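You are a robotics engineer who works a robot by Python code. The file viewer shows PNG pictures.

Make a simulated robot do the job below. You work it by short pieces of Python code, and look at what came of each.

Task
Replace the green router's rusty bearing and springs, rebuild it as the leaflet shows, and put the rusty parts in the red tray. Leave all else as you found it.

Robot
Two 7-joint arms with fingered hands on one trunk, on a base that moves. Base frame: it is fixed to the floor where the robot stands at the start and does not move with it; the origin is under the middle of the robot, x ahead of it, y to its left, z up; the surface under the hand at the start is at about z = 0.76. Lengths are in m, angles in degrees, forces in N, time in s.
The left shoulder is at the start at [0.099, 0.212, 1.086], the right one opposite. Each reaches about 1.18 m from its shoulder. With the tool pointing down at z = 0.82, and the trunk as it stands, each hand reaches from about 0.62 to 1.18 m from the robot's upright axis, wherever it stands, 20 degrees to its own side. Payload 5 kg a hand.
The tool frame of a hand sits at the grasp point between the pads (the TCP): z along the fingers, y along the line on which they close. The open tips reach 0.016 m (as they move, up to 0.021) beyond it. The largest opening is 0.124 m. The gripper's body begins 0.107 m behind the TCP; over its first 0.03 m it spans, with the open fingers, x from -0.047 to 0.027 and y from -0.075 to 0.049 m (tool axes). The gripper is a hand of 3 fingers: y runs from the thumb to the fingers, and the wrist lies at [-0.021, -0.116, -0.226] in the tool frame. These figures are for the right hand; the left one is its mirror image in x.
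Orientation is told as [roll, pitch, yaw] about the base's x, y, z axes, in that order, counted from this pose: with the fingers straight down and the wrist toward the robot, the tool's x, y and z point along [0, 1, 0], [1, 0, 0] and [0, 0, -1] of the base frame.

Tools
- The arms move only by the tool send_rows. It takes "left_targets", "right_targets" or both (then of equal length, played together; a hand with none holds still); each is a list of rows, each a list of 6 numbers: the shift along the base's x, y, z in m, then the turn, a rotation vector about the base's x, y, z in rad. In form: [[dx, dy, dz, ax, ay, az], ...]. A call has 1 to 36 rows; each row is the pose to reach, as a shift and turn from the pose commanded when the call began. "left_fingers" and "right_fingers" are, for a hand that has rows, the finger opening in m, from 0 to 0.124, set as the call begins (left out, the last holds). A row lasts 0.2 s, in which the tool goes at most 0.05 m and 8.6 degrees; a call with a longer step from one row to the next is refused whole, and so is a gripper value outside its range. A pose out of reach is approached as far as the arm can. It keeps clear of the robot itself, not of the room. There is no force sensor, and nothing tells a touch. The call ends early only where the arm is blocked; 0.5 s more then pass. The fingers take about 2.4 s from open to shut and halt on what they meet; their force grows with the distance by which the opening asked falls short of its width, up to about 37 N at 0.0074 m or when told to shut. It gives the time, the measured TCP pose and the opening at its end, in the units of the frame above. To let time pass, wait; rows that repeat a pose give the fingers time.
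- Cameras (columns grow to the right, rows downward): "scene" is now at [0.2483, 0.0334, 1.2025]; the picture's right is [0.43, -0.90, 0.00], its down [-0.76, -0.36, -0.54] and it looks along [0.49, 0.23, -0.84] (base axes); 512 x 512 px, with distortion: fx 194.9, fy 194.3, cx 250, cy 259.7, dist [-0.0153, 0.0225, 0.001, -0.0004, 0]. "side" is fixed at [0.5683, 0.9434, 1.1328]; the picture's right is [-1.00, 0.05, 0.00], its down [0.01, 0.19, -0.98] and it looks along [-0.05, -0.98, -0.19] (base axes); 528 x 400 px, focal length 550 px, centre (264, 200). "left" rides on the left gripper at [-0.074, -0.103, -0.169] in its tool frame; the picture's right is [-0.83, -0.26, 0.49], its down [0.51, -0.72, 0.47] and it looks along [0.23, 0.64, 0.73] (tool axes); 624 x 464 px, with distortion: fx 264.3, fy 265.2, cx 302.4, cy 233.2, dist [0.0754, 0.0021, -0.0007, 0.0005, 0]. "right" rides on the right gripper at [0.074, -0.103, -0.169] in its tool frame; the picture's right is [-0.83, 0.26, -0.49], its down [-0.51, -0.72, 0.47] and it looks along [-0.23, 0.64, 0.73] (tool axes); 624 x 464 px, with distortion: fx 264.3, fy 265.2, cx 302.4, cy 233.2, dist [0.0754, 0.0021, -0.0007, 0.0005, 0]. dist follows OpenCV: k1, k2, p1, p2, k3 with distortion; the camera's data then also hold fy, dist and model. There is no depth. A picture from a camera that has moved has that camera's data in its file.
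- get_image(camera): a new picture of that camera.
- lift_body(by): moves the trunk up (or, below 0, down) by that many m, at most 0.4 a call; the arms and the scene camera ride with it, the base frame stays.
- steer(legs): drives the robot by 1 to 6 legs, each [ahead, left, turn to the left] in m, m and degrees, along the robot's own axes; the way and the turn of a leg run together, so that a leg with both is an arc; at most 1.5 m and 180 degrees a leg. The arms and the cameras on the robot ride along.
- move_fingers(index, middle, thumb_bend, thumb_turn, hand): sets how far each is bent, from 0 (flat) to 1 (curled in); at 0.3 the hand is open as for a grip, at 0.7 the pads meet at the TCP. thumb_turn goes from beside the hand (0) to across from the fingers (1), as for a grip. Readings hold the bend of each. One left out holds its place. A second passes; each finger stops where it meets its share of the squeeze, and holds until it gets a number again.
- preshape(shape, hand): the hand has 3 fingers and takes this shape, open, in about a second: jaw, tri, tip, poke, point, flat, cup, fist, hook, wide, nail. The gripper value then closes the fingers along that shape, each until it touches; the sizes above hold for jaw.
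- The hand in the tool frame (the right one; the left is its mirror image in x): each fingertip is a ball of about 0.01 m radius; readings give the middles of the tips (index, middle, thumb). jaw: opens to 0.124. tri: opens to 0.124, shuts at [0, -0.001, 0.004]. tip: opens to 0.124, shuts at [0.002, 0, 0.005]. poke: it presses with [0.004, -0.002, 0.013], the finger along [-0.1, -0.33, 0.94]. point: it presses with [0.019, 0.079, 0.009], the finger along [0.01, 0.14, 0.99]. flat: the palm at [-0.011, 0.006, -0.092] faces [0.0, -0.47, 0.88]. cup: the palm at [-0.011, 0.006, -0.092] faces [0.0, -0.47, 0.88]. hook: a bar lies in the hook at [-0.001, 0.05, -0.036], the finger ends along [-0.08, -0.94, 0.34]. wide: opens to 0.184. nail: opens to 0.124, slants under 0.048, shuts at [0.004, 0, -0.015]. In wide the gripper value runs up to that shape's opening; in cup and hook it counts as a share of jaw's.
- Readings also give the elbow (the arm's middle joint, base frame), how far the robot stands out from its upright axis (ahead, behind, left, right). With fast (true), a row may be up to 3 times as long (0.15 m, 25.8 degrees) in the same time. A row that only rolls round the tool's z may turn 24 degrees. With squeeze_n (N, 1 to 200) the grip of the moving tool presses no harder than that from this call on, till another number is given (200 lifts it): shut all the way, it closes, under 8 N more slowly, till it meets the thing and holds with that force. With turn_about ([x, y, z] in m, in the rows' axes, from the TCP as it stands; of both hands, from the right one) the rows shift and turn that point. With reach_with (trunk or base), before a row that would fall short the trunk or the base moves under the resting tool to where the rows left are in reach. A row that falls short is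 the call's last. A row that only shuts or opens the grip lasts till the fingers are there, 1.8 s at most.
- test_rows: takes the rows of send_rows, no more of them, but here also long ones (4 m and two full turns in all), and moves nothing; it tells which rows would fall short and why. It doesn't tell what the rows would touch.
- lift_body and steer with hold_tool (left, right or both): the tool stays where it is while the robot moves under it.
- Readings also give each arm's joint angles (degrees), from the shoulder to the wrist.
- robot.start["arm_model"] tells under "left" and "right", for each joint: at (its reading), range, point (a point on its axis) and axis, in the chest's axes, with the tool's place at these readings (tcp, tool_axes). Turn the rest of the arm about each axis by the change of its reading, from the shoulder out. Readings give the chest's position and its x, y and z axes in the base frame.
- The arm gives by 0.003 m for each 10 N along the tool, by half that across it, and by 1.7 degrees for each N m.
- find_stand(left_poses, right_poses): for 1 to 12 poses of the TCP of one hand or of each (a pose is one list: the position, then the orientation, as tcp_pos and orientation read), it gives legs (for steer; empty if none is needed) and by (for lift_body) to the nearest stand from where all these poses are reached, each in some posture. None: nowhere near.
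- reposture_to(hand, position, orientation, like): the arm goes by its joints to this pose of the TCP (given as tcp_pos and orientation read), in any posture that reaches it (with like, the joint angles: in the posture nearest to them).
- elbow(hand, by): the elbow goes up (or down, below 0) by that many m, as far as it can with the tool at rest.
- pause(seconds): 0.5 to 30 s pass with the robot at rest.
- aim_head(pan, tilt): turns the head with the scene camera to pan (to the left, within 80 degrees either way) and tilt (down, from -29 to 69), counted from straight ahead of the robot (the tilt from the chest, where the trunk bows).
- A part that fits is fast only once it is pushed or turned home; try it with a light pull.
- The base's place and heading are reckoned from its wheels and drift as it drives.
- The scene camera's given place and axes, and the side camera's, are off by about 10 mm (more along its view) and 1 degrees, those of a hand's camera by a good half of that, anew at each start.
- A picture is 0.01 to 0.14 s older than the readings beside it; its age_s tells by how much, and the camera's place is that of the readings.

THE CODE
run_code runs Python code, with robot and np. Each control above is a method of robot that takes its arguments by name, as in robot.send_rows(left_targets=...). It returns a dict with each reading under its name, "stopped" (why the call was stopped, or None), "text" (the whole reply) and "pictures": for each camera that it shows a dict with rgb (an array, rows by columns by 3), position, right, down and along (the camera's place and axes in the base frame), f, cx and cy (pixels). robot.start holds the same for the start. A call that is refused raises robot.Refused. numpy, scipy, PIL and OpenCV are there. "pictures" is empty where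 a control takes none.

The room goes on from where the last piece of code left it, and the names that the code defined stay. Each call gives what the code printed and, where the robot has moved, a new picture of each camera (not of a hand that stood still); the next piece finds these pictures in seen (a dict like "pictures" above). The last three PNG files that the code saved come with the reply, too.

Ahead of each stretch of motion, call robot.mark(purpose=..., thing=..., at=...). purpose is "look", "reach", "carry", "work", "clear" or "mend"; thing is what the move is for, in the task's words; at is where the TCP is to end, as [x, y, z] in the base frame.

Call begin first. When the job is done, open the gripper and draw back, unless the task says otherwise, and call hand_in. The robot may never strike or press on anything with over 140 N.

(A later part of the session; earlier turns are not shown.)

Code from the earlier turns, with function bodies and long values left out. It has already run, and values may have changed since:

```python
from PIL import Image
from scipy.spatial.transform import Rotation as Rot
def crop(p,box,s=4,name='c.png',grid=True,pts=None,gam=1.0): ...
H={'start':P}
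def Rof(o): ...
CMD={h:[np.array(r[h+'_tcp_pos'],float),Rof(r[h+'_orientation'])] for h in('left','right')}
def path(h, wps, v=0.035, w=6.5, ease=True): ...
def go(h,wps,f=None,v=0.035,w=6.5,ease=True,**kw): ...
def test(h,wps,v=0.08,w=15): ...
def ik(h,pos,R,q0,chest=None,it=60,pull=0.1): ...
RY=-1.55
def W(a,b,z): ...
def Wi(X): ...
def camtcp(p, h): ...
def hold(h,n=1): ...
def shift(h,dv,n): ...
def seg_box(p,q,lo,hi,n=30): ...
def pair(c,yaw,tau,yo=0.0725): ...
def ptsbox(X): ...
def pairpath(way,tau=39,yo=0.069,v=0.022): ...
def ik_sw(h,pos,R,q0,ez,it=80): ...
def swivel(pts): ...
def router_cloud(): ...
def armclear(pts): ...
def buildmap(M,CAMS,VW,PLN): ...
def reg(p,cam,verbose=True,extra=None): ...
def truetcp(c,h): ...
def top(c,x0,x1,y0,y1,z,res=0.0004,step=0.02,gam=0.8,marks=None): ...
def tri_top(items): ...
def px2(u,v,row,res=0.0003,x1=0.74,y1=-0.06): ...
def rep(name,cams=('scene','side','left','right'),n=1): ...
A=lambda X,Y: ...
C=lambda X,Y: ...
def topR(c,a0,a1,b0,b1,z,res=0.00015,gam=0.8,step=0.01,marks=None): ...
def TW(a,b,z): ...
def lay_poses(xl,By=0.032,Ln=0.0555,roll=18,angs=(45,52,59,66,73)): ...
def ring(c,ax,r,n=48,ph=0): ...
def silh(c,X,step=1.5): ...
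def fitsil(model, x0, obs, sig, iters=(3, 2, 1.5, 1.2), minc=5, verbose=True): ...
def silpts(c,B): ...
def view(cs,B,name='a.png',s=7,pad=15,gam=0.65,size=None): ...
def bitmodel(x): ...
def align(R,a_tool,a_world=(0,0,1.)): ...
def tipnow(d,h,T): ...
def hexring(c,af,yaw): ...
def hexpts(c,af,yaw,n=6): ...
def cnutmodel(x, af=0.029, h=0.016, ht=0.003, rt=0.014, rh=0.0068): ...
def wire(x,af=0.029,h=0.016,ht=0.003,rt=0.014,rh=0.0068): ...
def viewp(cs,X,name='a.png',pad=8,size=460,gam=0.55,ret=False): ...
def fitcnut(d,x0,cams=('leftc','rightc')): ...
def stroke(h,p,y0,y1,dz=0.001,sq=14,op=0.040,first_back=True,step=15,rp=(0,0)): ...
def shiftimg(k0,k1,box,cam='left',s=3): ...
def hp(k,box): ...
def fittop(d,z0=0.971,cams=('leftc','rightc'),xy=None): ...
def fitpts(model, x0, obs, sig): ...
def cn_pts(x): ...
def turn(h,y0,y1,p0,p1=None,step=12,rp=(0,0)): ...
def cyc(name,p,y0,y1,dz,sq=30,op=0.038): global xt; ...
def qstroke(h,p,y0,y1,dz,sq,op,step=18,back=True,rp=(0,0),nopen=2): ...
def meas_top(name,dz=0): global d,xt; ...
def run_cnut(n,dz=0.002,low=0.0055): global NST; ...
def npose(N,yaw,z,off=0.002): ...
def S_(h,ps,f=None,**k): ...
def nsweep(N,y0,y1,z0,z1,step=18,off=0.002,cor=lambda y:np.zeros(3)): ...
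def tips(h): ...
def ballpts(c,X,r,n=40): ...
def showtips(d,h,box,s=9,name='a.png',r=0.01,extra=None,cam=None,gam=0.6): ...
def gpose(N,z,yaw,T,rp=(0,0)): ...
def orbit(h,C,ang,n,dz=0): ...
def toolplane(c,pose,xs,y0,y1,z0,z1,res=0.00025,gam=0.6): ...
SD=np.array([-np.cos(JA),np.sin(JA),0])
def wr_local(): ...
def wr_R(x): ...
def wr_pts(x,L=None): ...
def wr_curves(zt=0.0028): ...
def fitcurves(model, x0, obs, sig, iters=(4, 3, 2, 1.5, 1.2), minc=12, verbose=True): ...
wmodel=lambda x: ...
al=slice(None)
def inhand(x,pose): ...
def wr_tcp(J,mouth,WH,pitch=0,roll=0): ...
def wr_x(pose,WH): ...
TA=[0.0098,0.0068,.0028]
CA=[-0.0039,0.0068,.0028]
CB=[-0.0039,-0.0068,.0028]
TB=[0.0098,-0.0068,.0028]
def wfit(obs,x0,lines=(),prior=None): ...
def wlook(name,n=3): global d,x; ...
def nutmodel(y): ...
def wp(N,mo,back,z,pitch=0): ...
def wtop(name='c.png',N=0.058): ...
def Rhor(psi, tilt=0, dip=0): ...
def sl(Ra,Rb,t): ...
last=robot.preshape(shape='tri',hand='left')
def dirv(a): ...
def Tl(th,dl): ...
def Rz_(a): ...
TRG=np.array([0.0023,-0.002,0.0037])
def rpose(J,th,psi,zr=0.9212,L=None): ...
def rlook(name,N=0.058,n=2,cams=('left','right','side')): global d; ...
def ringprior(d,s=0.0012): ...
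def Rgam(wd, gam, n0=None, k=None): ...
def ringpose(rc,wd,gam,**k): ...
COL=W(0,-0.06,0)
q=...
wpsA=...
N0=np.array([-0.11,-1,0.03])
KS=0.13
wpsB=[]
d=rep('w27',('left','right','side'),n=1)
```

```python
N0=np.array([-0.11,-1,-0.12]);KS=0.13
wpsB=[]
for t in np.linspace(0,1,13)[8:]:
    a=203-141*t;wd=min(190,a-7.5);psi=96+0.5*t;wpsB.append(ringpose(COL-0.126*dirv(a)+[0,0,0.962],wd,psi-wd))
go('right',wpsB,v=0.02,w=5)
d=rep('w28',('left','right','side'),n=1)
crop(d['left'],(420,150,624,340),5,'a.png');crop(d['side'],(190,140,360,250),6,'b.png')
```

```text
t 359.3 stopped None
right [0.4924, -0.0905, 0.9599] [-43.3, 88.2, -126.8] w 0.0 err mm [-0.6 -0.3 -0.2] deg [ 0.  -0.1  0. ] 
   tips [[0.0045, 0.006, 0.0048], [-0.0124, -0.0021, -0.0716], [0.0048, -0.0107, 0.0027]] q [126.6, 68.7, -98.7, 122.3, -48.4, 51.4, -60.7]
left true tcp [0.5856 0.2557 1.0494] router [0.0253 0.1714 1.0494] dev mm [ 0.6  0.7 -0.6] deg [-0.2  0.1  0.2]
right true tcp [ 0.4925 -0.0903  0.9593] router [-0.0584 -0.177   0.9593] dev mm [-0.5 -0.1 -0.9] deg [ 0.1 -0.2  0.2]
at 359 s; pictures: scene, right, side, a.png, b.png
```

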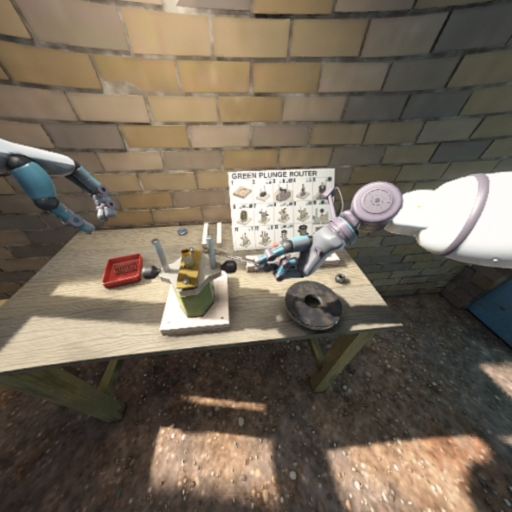

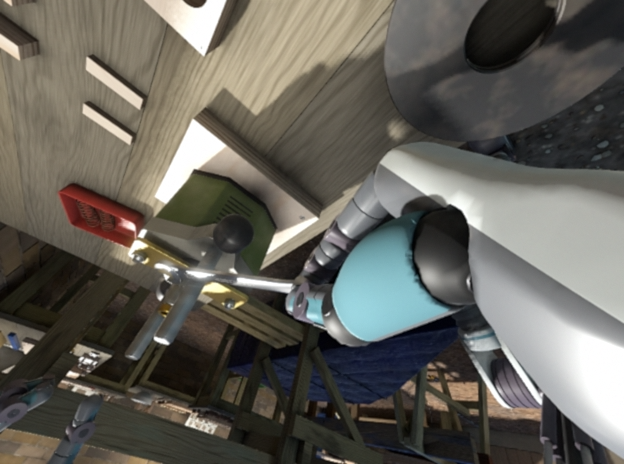

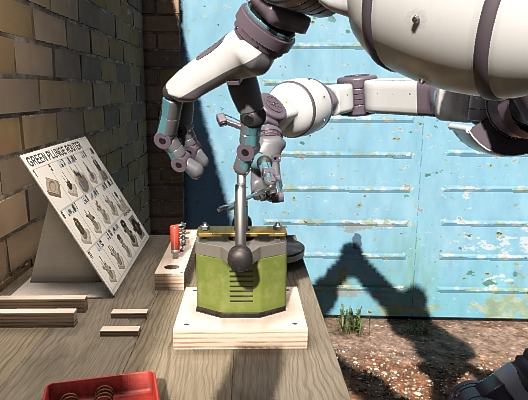

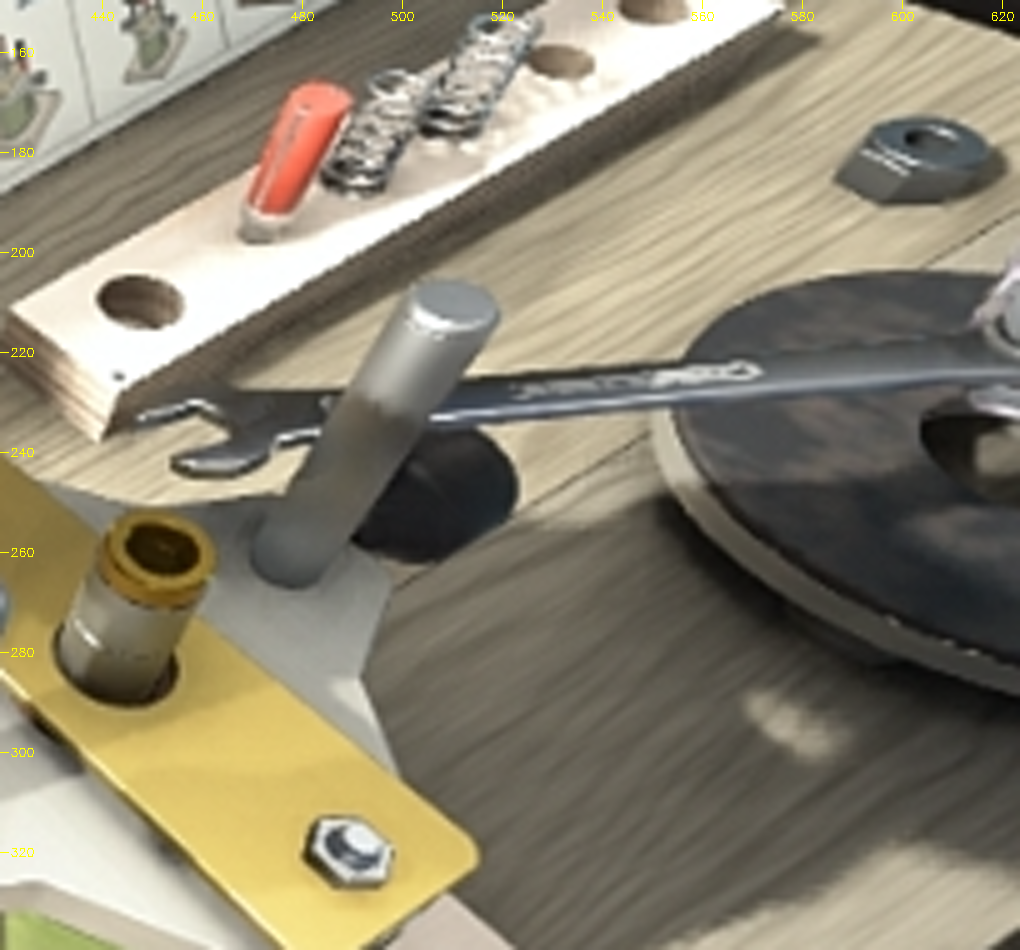

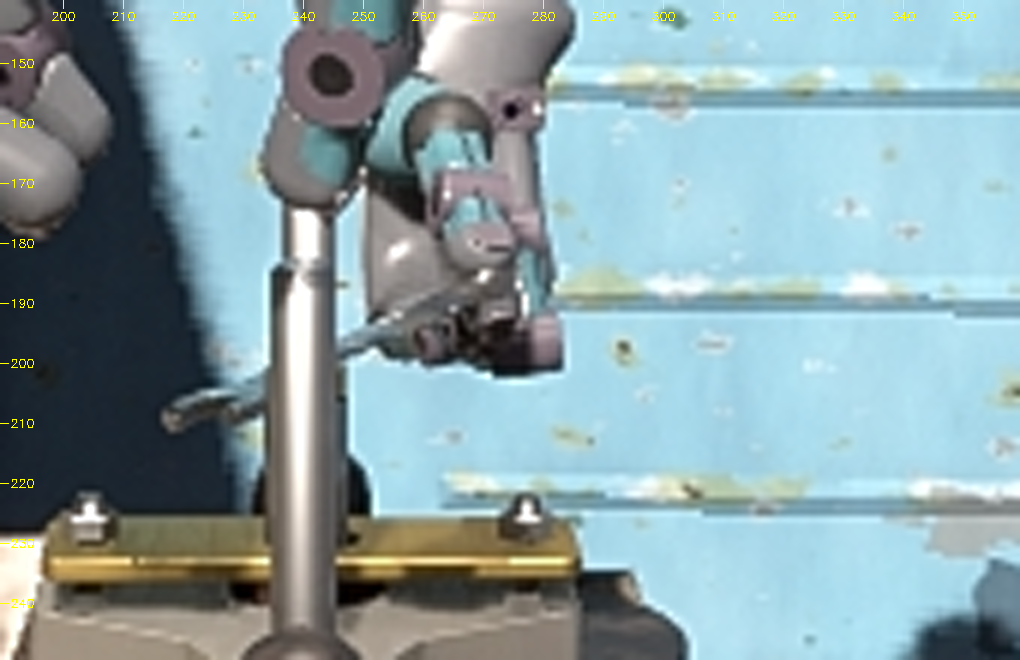

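```python
N0=np.array([-0.11,-1,-0.05]);KS=0.13
NNt=W(-0.0588,0.0003,0)
rcn=NNt+dirv(222.5)*0.152+dirv(238.5)*0.028
wps=[ringpose([0.515,-0.103,0.965],57,39),ringpose([0.49,-0.15,0.968],57,38),ringpose([0.43,-0.13,0.96],52,37),ringpose(rcn+[0,0,0.942],42.5,37)]
robot.mark(purpose='reach',thing='near stud nut',at=[float(v) for v in wps[-1][0]])
print(test('right',wps))
go('right',wps,v=0.025,w=5)
d=rep('w29',('left','right','side'),n=3)
pp,RR_=d['rightt'];rc=pp+RR_@TRG;print(rc)
xw=np.r_[rc+dirv(42.5)*0.152+[0,0,0.003],58.5,0,0]
viewp([d['leftc'],d['sidec'],d['rightc']],wr_pts(xw)[:55],size=600,gam=0.7,pad=22)
```

```text
right hand would fall short: row 4 (row 4: joint 4 at its end (1 is at the shoulder); short by 0.032 m and 3.0 degrees; the last pose is in reach with the trunk moved by 0.1 m; with reach_with the robot looks for a place from which the rows are in reach)
right fingertips at the last pose, as now bent (base frame): [[0.372, -0.038, 0.933], [0.342, -0.111, 0.938], [0.373, -0.041, 0.949]]
t 362.1 stopped None
right [0.3876, -0.0697, 0.9471] [-152.2, 86.3, 110.5] w 0.0 err mm [ 20.3 -26.9   7.2] deg [ 0.2 -0.1  3.2] 
   tips [[0.0039, 0.0037, 0.0042], [-0.0124, -0.0021, -0.0716], [0.0, -0.0101, 0.0027]] q [119.5, 79.9, -98.4, 143.9, -70.0, 32.2, -36.0]
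left true tcp [0.5858 0.2555 1.0495] router [0.0255 0.1713 1.0495] dev mm [ 0.8  0.5 -0.5] deg [-0.2  0.1  0.2]
right true tcp [ 0.3874 -0.0696  0.946 ] router [-0.1641 -0.1591  0.946 ] dev mm [ 20.1 -26.8   6.1] deg [ 0.2 -0.2  3.1]
[ 0.3902 -0.0664  0.9481]
at 362 s; pictures: scene, right, side, a.png
```

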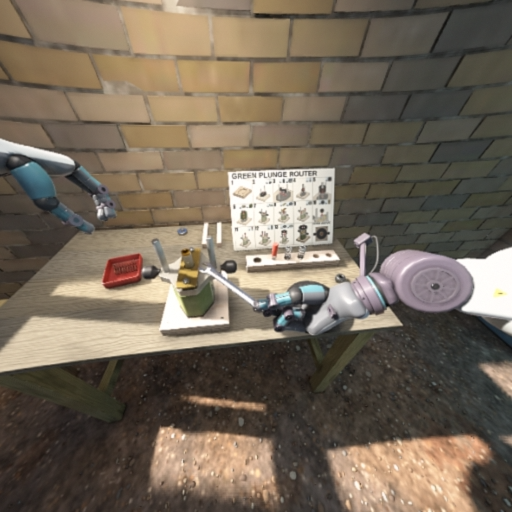

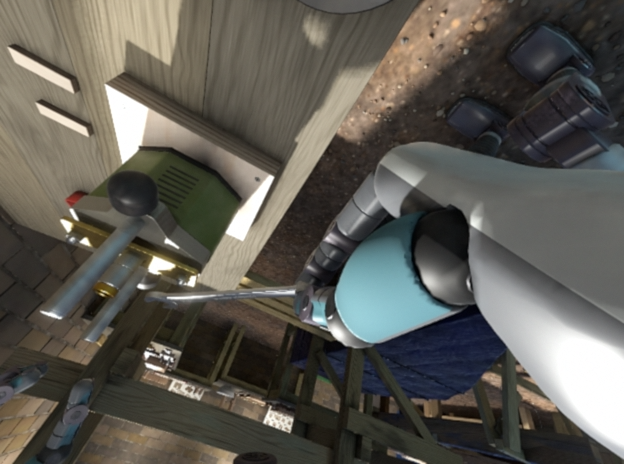

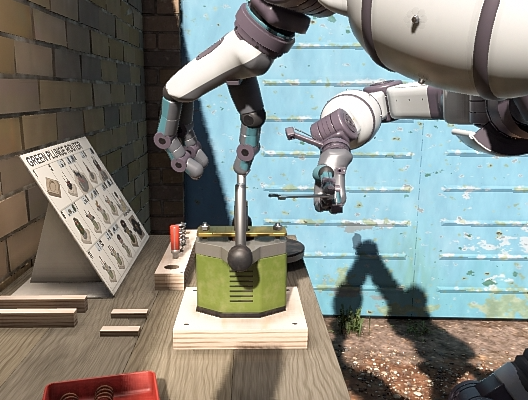

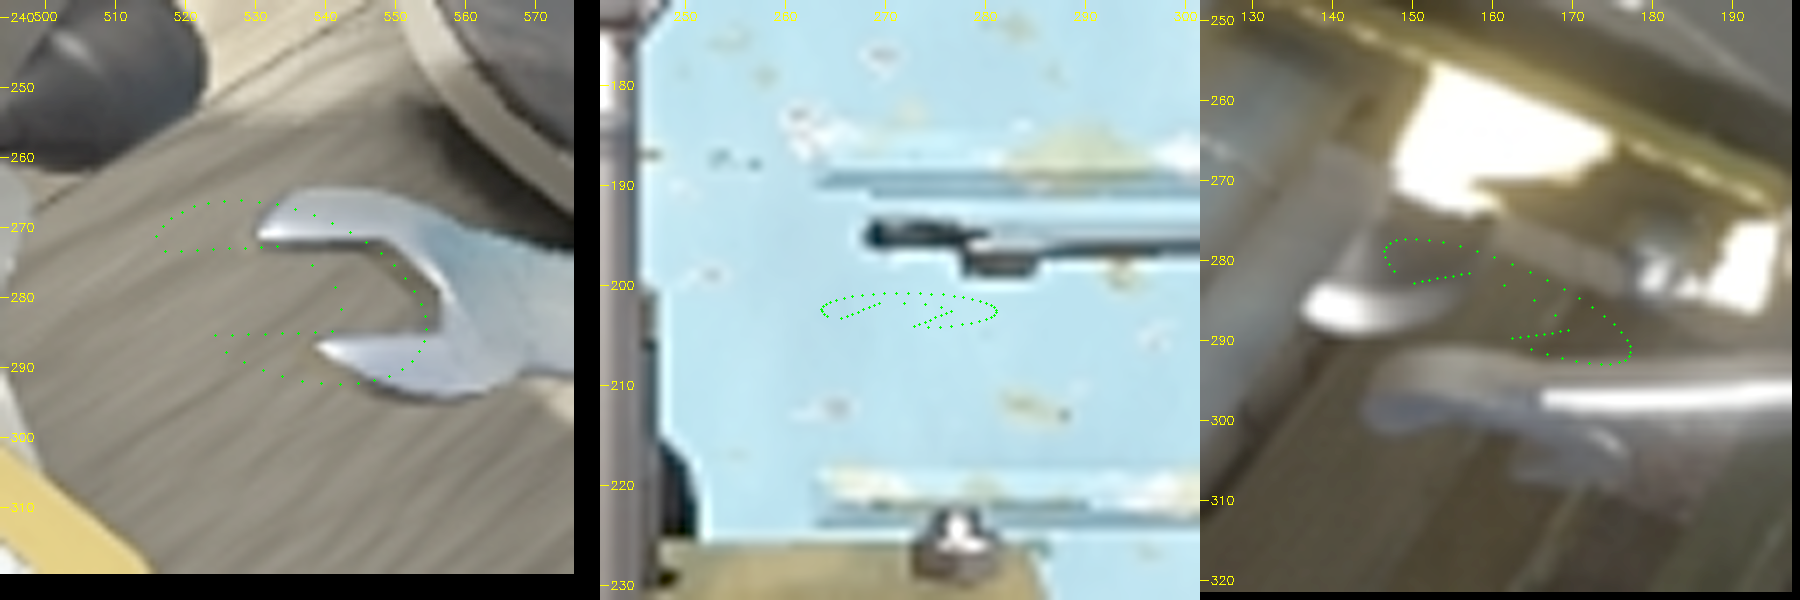

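```python
print(last['text'])
print(robot.test_rows(right_targets=[[0,0,0,0,0,0]])['text'])
print(np.array([np.array(last['right_tcp_pos'])+Rof(last['right_orientation'])@t for t in np.array(last['right_fingertips'])]))
cl,cs,cr=d['leftc'],d['sidec'],d['rightc']
x29=wfit([(cl,(530,271.5),TA,.5),(cl,(546.5,271.8),CA,.6),(cl,(556.5,285.3),CB,.6),(cl,(538.5,286.3),TB,.5),(cs,(268.5,193.8),TA,.7),(cs,(278,197),TB,.7),(cs,(278.3,199.3),[0.0098,-0.0068,-.0028],.7),(cr,(146,301),TA,1.2),(cr,(163,308.5),TB,1.5)],np.r_[xw[:2],0.96,62,-3,0],
  prior=ringprior(d))
viewp([d['leftc'],d['sidec'],d['rightc']],wr_pts(x29)[:55],size=600,gam=0.7,pad=12)
WHr=inhand(x29,d['rightt']);print('normal in tool',WHr[1][:,2],'shank(ring->jaw) in tool',-WHr[1]@SD)
```

```text
clock: 362.1
left_tcp_pos: [0.5869, 0.2559, 1.049]
left_orientation: [-20.3, 0.0, -14.9]
left_gripper_width: 0.0365
left_shape: tri
left_bend: [0.58, 0.59, 0.59, 1.0]
left_fingertips: [[-0.0121, 0.0281, 0.0047], [0.0122, 0.0269, 0.0035], [-0.0003, -0.0282, 0.0041]]
left_joint angles: [123.4, 73.4, -72.2, 117.7, 93.5, -63.8, 37.9]
left_elbow: [0.1773, 0.6582, 1.134]
right_tcp_pos: [0.3876, -0.0697, 0.9471]
right_orientation: [-152.2, 86.3, 110.5]
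right_gripper_width: 0.0
right_shape: tip
right_bend: [0.71, 1.0, 0.7, 1.0]
right_fingertips: [[0.0039, 0.0037, 0.0042], [-0.0124, -0.0021, -0.0716], [0.0, -0.0101, 0.0027]]
right_joint angles: [119.5, 79.9, -98.4, 143.9, -70.0, 32.2, -36.0]
right_elbow: [0.1202, -0.6779, 1.1109]
right hand out of reach, approached as far as the arm can: row 11 (row 11: joint 4 at its end (1 is at the shoulder); short by 0.01 m and 1.0 degrees)
right joints allow a turn about the tool's z of: [250.0, 0.0]
trunk travel left (down, up): [-0.318, 0.246]
robot x, y, heading: [-0.0869, -0.0026, -0.0]
stands out: [0.754, 0.291, 0.746, 0.755]
chest position: [-0.0128, 0.0004, 1.1363]
chest axes: [[0.827, -0.0021, -0.5622], [0.0027, 1.0, 0.0002], [0.5622, -0.0016, 0.827]]
head pan, tilt: [-8.0, 42.1]
every row is in reach
right fingertips at the last pose, as now bent (base frame): [[0.391, -0.066, 0.94], [0.365, -0.139, 0.942], [0.387, -0.067, 0.954]]
[[ 0.3919 -0.0658  0.9435]
 [ 0.3662 -0.1392  0.9455]
 [ 0.3882 -0.0676  0.9573]]
[  0.4933   0.0399   0.97    64.7579  -9.2296 188.7387] [  5.6   1.3   7.7   9.9  -5.1   5.3  -8.2  -7.7   2.8   2.3  -3.6  -2.7  -4.1 -10.9   3.2  -2.2  -4.1  -1.    3.7  -5.9  -0.1]
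normal in tool [-0.0092  0.9871  0.1596] shank(ring->jaw) in tool [ 0.5464 -0.1287  0.8276]
at 362 s; pictures: scene, side, a.png
```

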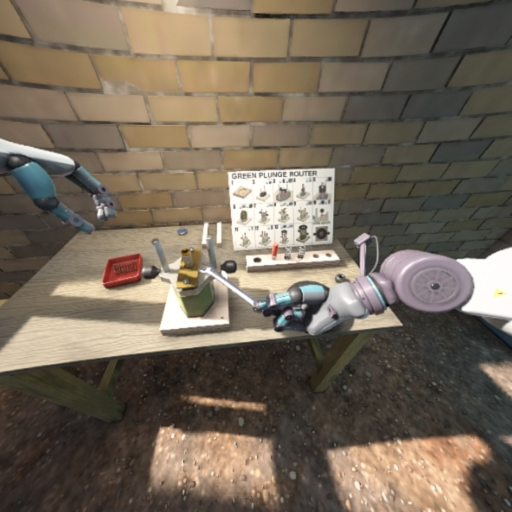

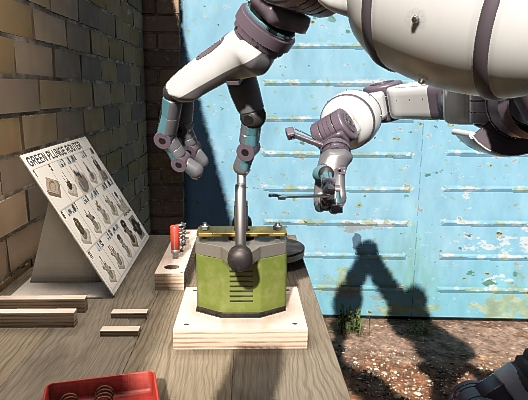

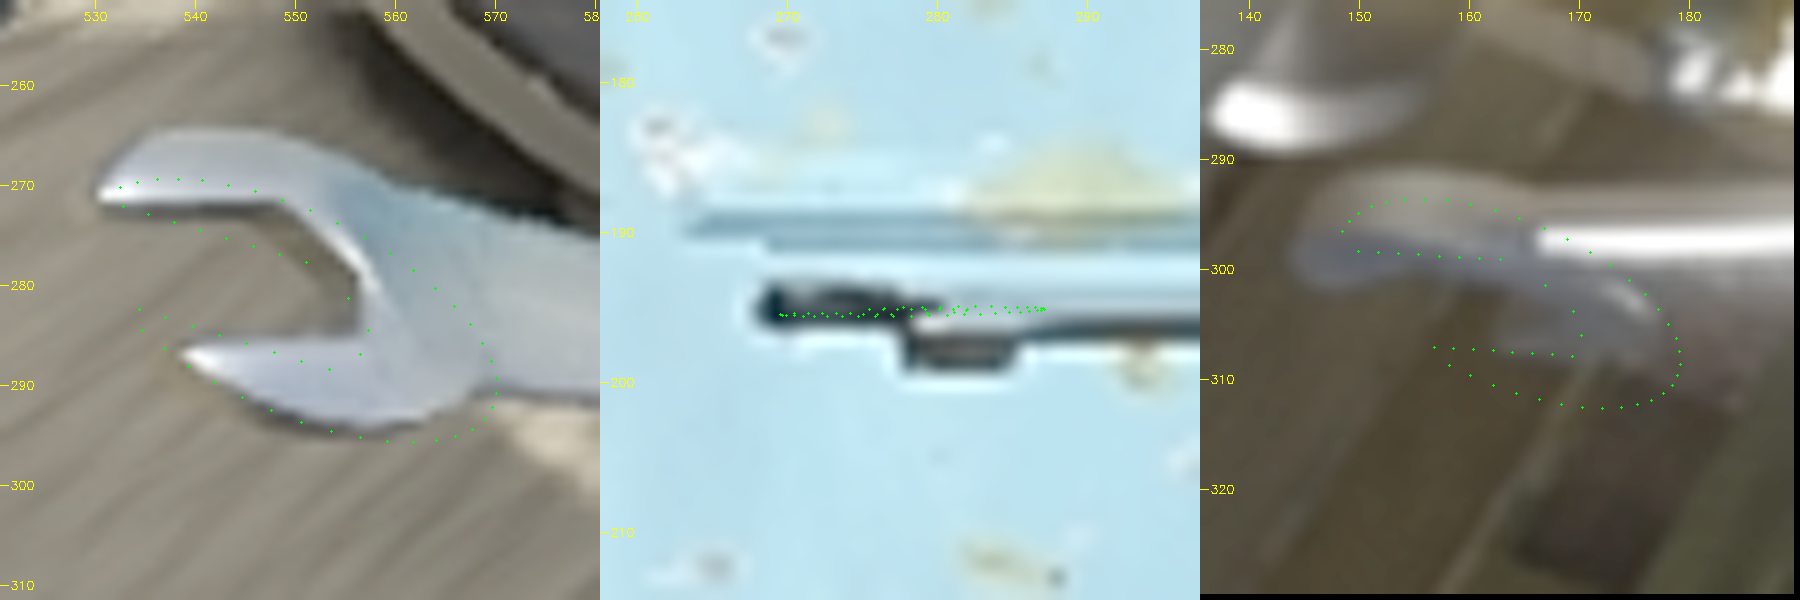

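```python
import re
def sync(h):
    t=robot.test_rows(**{h+'_targets':[[0,0,0,0,0,0]]})['text']
    T=np.array(eval(re.search(r'base frame\): (\[\[.*\]\])',t).group(1)));R=Rof(last[h+'_orientation'])
    CMD[h]=[(T-np.array(last[h+'_fingertips'])@R.T).mean(0),R];return CMD[h][0]
print(sync('right'))
x29=wfit([(cl,(530,271.5),TB,.5),(cl,(546.5,271.8),CB,.6),(cl,(556.5,285.3),CA,.6),(cl,(538.5,286.3),TA,.5),(cs,(268.5,193.8),TB,.7),(cs,(278,196),TA,.7),(cs,(278.3,199.3),[0.0098,0.0068,-.0028],.7),(cr,(146,301),TB,1.2),(cr,(163,308.5),TA,1.5)],np.r_[xw[:2],0.96,62,-3,0],
  prior=ringprior(d))
viewp([d['leftc'],d['sidec'],d['rightc']],wr_pts(x29)[:55],size=600,gam=0.7,pad=12)
WHr=inhand(x29,d['rightt']);print('normal in tool',WHr[1][:,2],'shank(ring->jaw) in tool',-WHr[1]@SD)
print(H['start']['r']['chest position'] if 'r' in H['start'] else '',robot.start['chest position'],robot.start['chest axes'])
cp,cR=np.array(last['chest position']),np.array(last['chest axes']).T
for dz in(0,0.08,0.12,0.16):
    q=np.array(last['right_joint angles'])
    for b in(0.028,0):
        p,R=wr_tcp(NNt+dirv(238.5)*b+[0,0,0.924],58.5,WHr);q,e,m,pts=ik('right',p,R,q,(cp+[0,0,dz],cR),it=80);print(dz,b,q.round(0),round(e,4),round(m),pts[3].round(2),pts[5].round(2))
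```

```text
[ 0.3865 -0.0695  0.9437]
[ 0.4955  0.0394  0.9659 61.0605 -5.3805 -3.3657] [ 0.6  1.8  0.3 -0.3 -1.6 -0.4  0.  -1.2  2.5  0.6 -0.5 -0.6 -1.4 -0.6  1.3  1.  -1.3 -0.6 -0.9 -1.  -0. ]
normal in tool [-0.1325 -0.991   0.0191] shank(ring->jaw) in tool [ 0.6051 -0.0656  0.7934]
 [0.0828, 0.0008, 1.0985] [[0.8074, 0.0, -0.59], [0.0, 1.0, 0.0], [0.59, 0.0, 0.8074]]
0 0.028 [108.  76. -91. 144. -83.  33. -19.] 0.0352 0 [ 0.14 -0.67  1.08] [ 0.34 -0.27  1.03]
0 0 [104.  71. -85. 144. -88.  35. -12.] 0.0122 0 [ 0.18 -0.65  1.06] [ 0.34 -0.24  1.03]
0.08 0.028 [ 99.  74. -94. 142. -91.  28. -23.] 0.0 2 [ 0.15 -0.66  1.13] [ 0.32 -0.26  1.03]
0.08 0 [ 94.  69. -87. 141. -95.  30. -17.] 0.0 3 [ 0.18 -0.65  1.11] [ 0.34 -0.24  1.03]
0.12 0.028 [ 95.  72. -95. 139. -93.  25. -25.] 0.0 5 [ 0.16 -0.66  1.16] [ 0.32 -0.26  1.03]
0.12 0 [ 90.  68. -88. 138. -98.  28. -19.] 0.0 6 [ 0.18 -0.64  1.13] [ 0.34 -0.24  1.03]
0.16 0.028 [ 91.  71. -96. 136. -94.  23. -28.] 0.0 8 [ 0.16 -0.65  1.18] [ 0.32 -0.26  1.03]
0.16 0 [ 85.  67. -88. 135. -99.  26. -23.] 0.0 9 [ 0.18 -0.64  1.15] [ 0.34 -0.24  1.03]
at 362 s; pictures: scene, side, a.png
```

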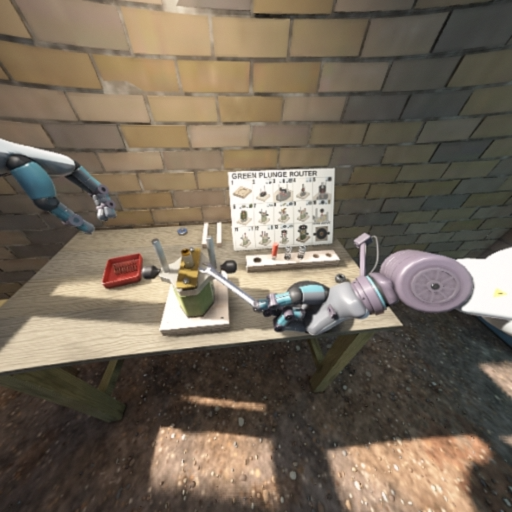

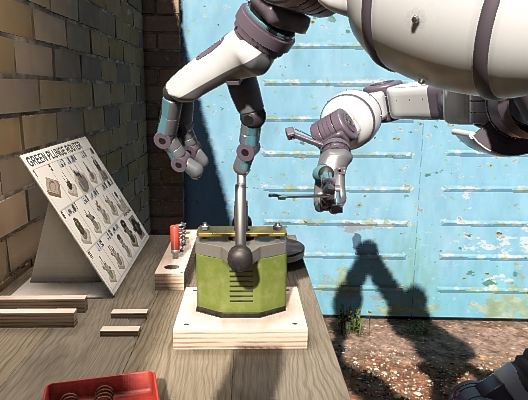

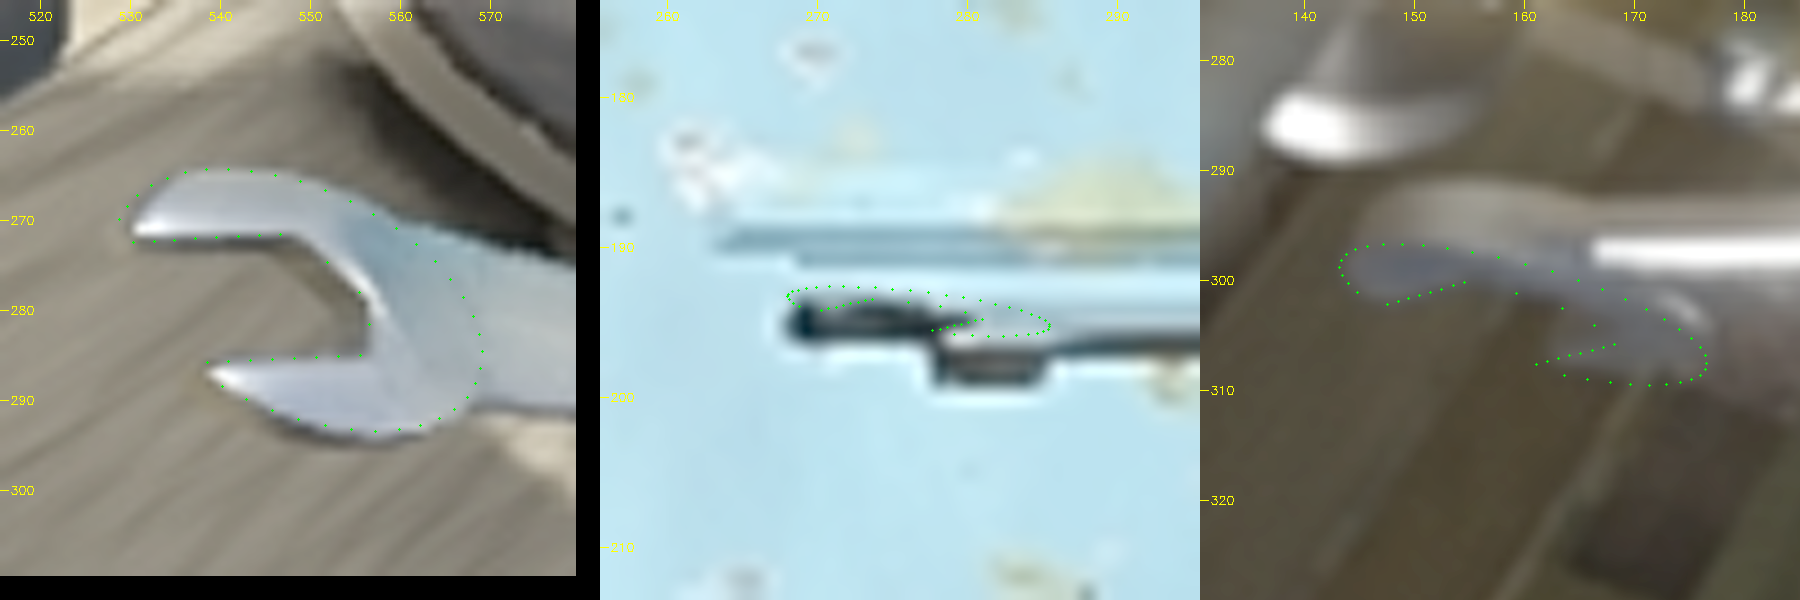

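```python
robot.mark(purpose='reach',thing='near stud nut',at=[float(v) for v in wr_tcp(NNt+[0,0,0.924],58.5,WHr)[0]])
last=robot.lift_body(by=0.12,hold_tool='both');print(last['text'])
print(CMD['left'][0],sync('left'),sync('right'))
def ok(h,wps,**k):
    t=test(h,wps,**k);g='every row is in reach' in t
    if not g: print(t)
    return g
wps=[wr_tcp(NNt+dirv(238.5)*0.032+[0,0,0.94],58.5,WHr),wr_tcp(NNt+dirv(238.5)*0.022+[0,0,0.9305],58.5,WHr)]
if ok('right',wps): go('right',wps,v=0.012,w=4)
d=rep('w30',('left','right','side'),n=3)
x=wr_x(d['rightt'],WHr);print(x,Wi(x[:3]))
viewp([d['leftc'],d['sidec'],d['rightc']],wr_pts(x)[:55],size=600,gam=0.9,pad=16)
```

```text
clock: 364.5
left_tcp_pos: [0.5847, 0.2565, 1.048]
left_orientation: [-20.3, 0.0, -14.9]
left_gripper_width: 0.0365
left_shape: tri
left_bend: [0.58, 0.59, 0.59, 1.0]
left_fingertips: [[-0.0121, 0.0281, 0.0047], [0.0122, 0.0269, 0.0035], [-0.0003, -0.0282, 0.0041]]
left_joint angles: [111.4, 73.6, -81.9, 117.2, 86.4, -51.8, 36.8]
left_elbow: [0.1546, 0.6624, 1.2295]
right_tcp_pos: [0.3874, -0.0707, 0.946]
right_orientation: [-151.4, 86.4, 111.4]
right_gripper_width: 0.0
right_shape: tip
right_bend: [0.71, 1.0, 0.7, 1.0]
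right_fingertips: [[0.0046, 0.0038, 0.0045], [-0.0124, -0.0021, -0.0716], [0.0, -0.0101, 0.0027]]
right_joint angles: [110.5, 73.6, -113.9, 135.8, -70.8, 21.4, -48.8]
right_elbow: [0.146, -0.6634, 1.2084]
trunk travel left (down, up): [-0.438, 0.126]
robot x, y, heading: [-0.087, -0.0026, -0.0]
stands out: [0.754, 0.26, 0.744, 0.745]
chest position: [-0.0345, -0.0013, 1.2496]
chest axes: [[0.8904, -0.0024, -0.4552], [0.0026, 1.0, -0.0001], [0.4552, -0.0011, 0.8904]]
head pan, tilt: [-8.0, 42.1]
[0.585 0.255 1.05 ] [0.5851 0.2567 1.0495] [ 0.3876 -0.0699  0.946 ]
t 366.2 stopped None
right [0.3721, -0.0352, 0.925] [-98.7, 81.9, 161.2] w 0.0 err mm [ 0.7  1.3 -0. ] deg [ 0.2  0.4 -0.2] 
   tips [[0.0065, 0.0028, 0.0045], [-0.0124, -0.0021, -0.0716], [0.0004, -0.0098, 0.0028]] q [111.7, 68.2, -118.1, 137.7, -87.4, 18.1, -24.9]
left true tcp [0.5853 0.2556 1.0492] router [0.025  0.1713 1.0492] dev mm [ 0.3 -1.2 -0.3] deg [0.1 0.  0.1]
right true tcp [ 0.372  -0.0345  0.9238] router [-0.1804 -0.1245  0.9238] dev mm [ 0.6  1.9 -1.2] deg [ 0.2  0.3 -0.3]
[ 0.4866  0.0695  0.9291 58.2072  0.0838  0.3613] [-0.0687 -0.0174  0.9291]
at 366 s; pictures: scene, right, side, a.png
```

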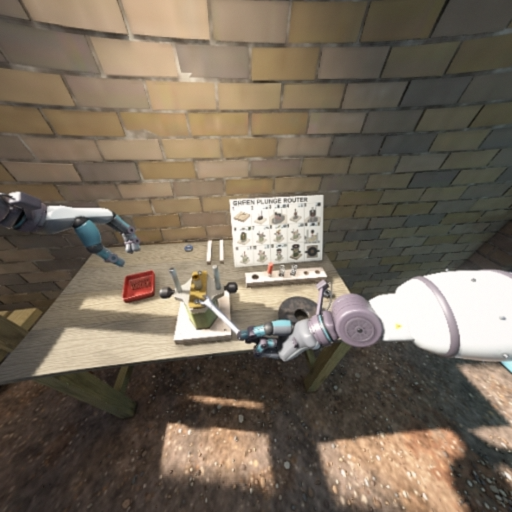

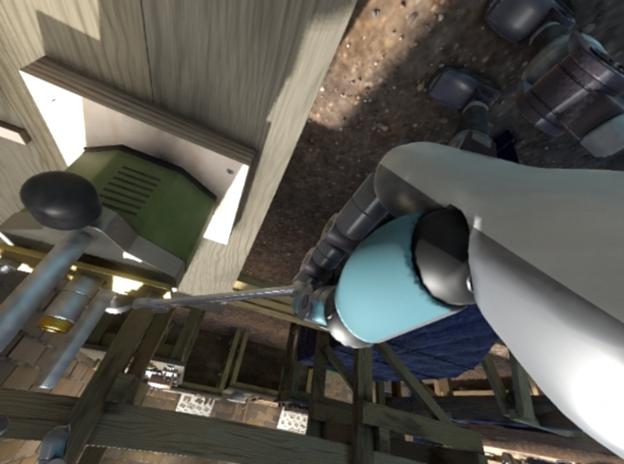

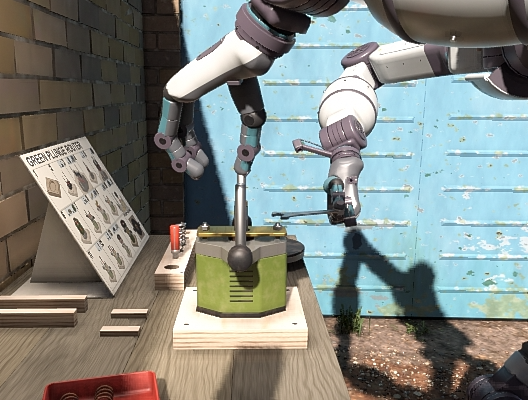

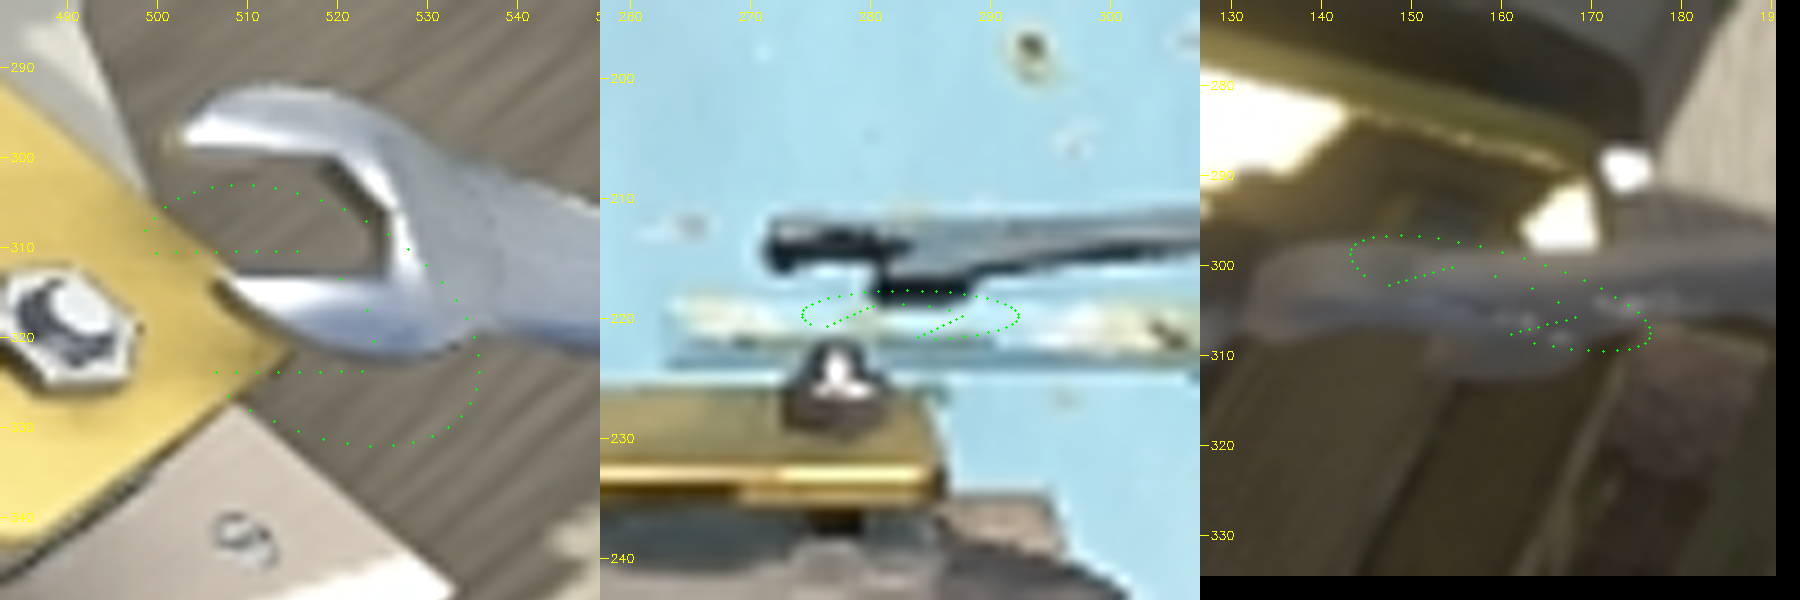

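```python
cl,cs,cr=d['leftc'],d['sidec'],d['rightc']
x30=wfit([(cl,(502.5,298),TB,.5),(cl,(518.5,299.3),CB,.6),(cl,(525.7,313.3),CA,.6),(cl,(508,313.5),TA,.5),(cs,(271.7,212.3),TB,.7),(cs,(271.7,215.8),[0.0098,-0.0068,-.0028],.7),(cs,(280.5,215.7),TA,.7),(cs,(280.5,218.8),[0.0098,0.0068,-.0028],.7),(cr,(134,307),TB,1.5)],np.r_[x[:2],0.94,56,-3,0],
  prior=ringprior(d))
viewp([d['leftc'],d['sidec'],d['rightc']],wr_pts(x30)[:55],size=600,gam=0.7,pad=12)
WHr=inhand(x30,d['rightt']);print('normal in tool',WHr[1][:,2],'shank(ring->jaw) in tool',-WHr[1]@SD)
a=showtips(d,'right',(280,260,345,335),8,None,r=0.009);b=showtips(d,'right',(310,175,375,235),10,None,cam='side',r=0.009)
Image.fromarray(np.hstack([a,b])).save('b.png')
Image.fromarray(np.hstack([showtips(H[k],'right',(280,260,345,335),6,None,r=0.009) for k in('w22','w25','w26','w29')])).save('c.png')
```

```text
[ 0.4923  0.0639  0.9388 55.384  -3.5934 -6.2758] [ 0.8  1.8  0.8  0.2 -1.8 -0.2 -0.  -2.   1.6  1.5  1.   1.2 -0.7 -0.5 -1.3 -0.2 -0.3  2.2 -0.4 -0.8  0.1]
normal in tool [-0.2596 -0.9647  0.0447] shank(ring->jaw) in tool [ 0.6329 -0.135   0.7624]
at 366 s; pictures: a.png, b.png, c.png
```

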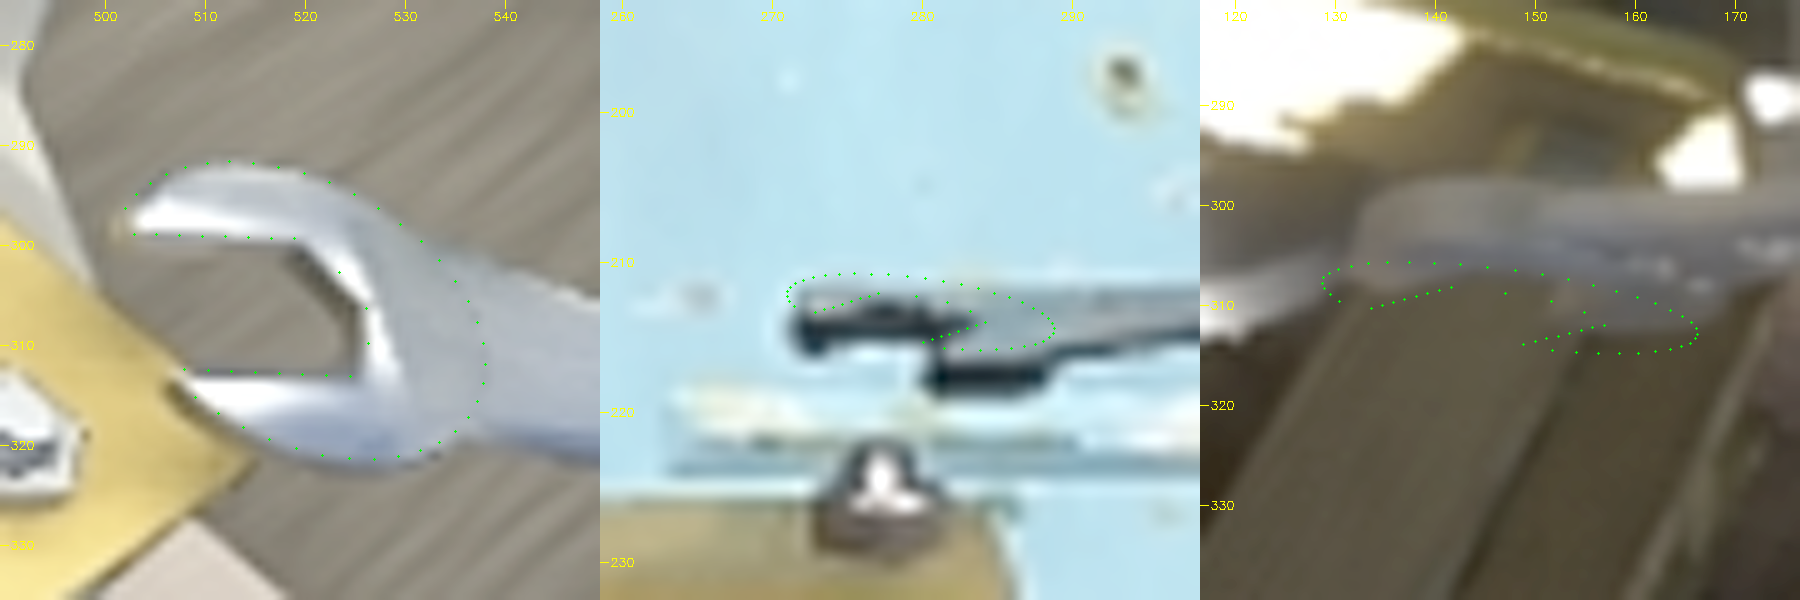

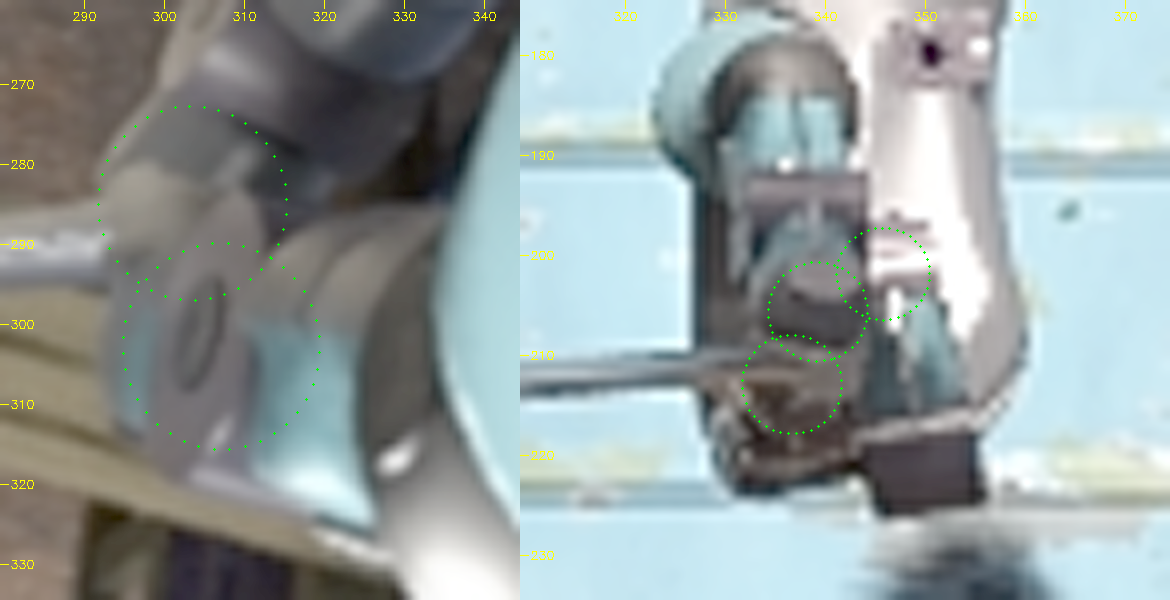

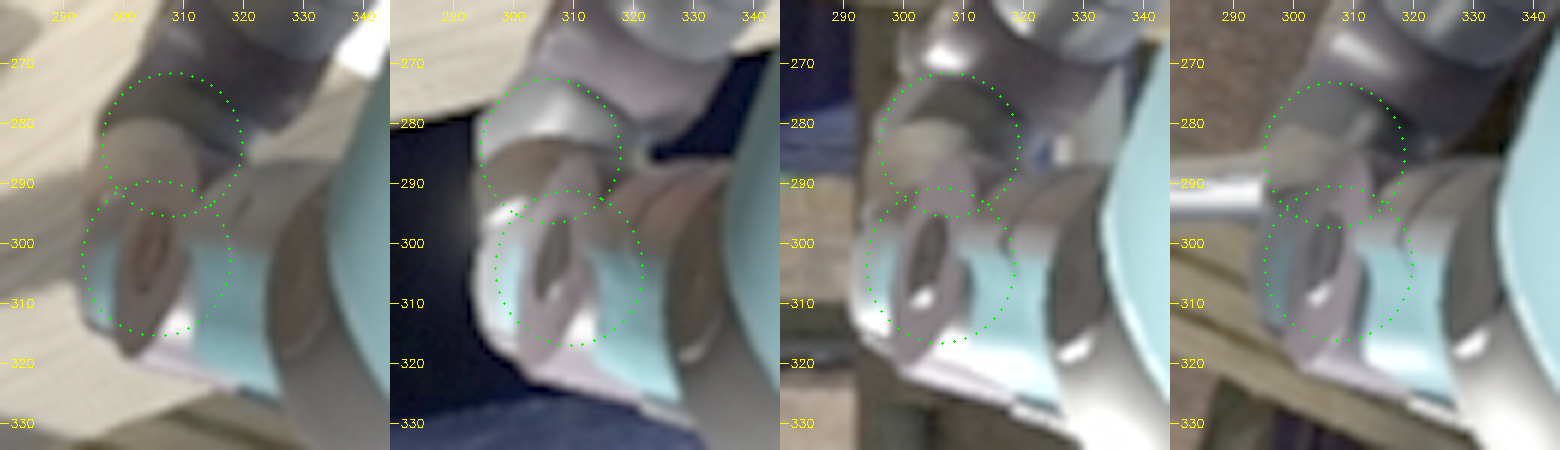

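```python
def nutfit(c,N,z=0.9275,yaw=RY,sides='012345'):
    y=fitcurves(nutmodel,np.r_[N[:2],z,yaw],[(c,k,al) for k in sides],[.001,.001,.0001,4],iters=(1.5,1.2),minc=15);print('nut',Wi(y[:3]),y[3]-RY);return y
Image.fromarray(topR(cl,-0.075,-0.043,-0.016,0.016,0.9275,res=0.00005,gam=1.4,step=0.005,marks=hexring([-0.0588,0.0003,0],0.013,0))).save('c.png')
corR=CMD['right'][0]-d['rightt'][0]
def wq(N,mo,back,z,pitch=0,lat=0):
    p,R=wr_tcp(np.r_[N[:2],z]-dirv(mo)*back+dirv(mo+90)*lat,mo,WHr,pitch);return p+corR*0.7,R
wps=[wq(NNt,58.5,0.023,0.929),wq(NNt,58.5,0.019,0.9235)]
if ok('right',wps): go('right',wps,v=0.005,w=3)
d=rep('w31',('left','right','side'),n=3)
x=wr_x(d['rightt'],WHr);print(x,Wi(x[:3]))
viewp([d['leftc'],d['sidec'],d['rightc']],wr_pts(x)[:55],size=600,gam=0.9,pad=12)
Image.fromarray(topR(d['leftc'],-0.09,-0.04,-0.04,0.015,0.927,res=0.00007,gam=1.4,step=0.005,marks=hexring([-0.0588,0.0003,0],0.013,0))).save('b.png')
```

```text
t 367.9 stopped None
right [0.3706, -0.035, 0.9208] [-99.4, 74.6, 163.7] w 0.0 err mm [-0.4  0.5  1.6] deg [-0.1  0.1  0. ] 
   tips [[0.0065, 0.0028, 0.0045], [-0.0124, -0.0021, -0.0716], [0.0004, -0.0098, 0.0028]] q [105.7, 67.6, -112.1, 133.2, -64.2, 24.2, -44.1]
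left true tcp [0.5849 0.2556 1.0492] router [0.0246 0.1713 1.0492] dev mm [-0.2 -1.2 -0.3] deg [ 0.1 -0.1  0.1]
right true tcp [ 0.3718 -0.0354  0.9197] router [-0.1806 -0.1253  0.9197] dev mm [0.8 0.1 0.6] deg [0.  0.2 0.1]
[ 0.4873  0.0697  0.9246 58.5793  0.1062  0.1149] [-0.068  -0.0172  0.9246]
at 368 s; pictures: scene, right, side, c.png, a.png, b.png
```

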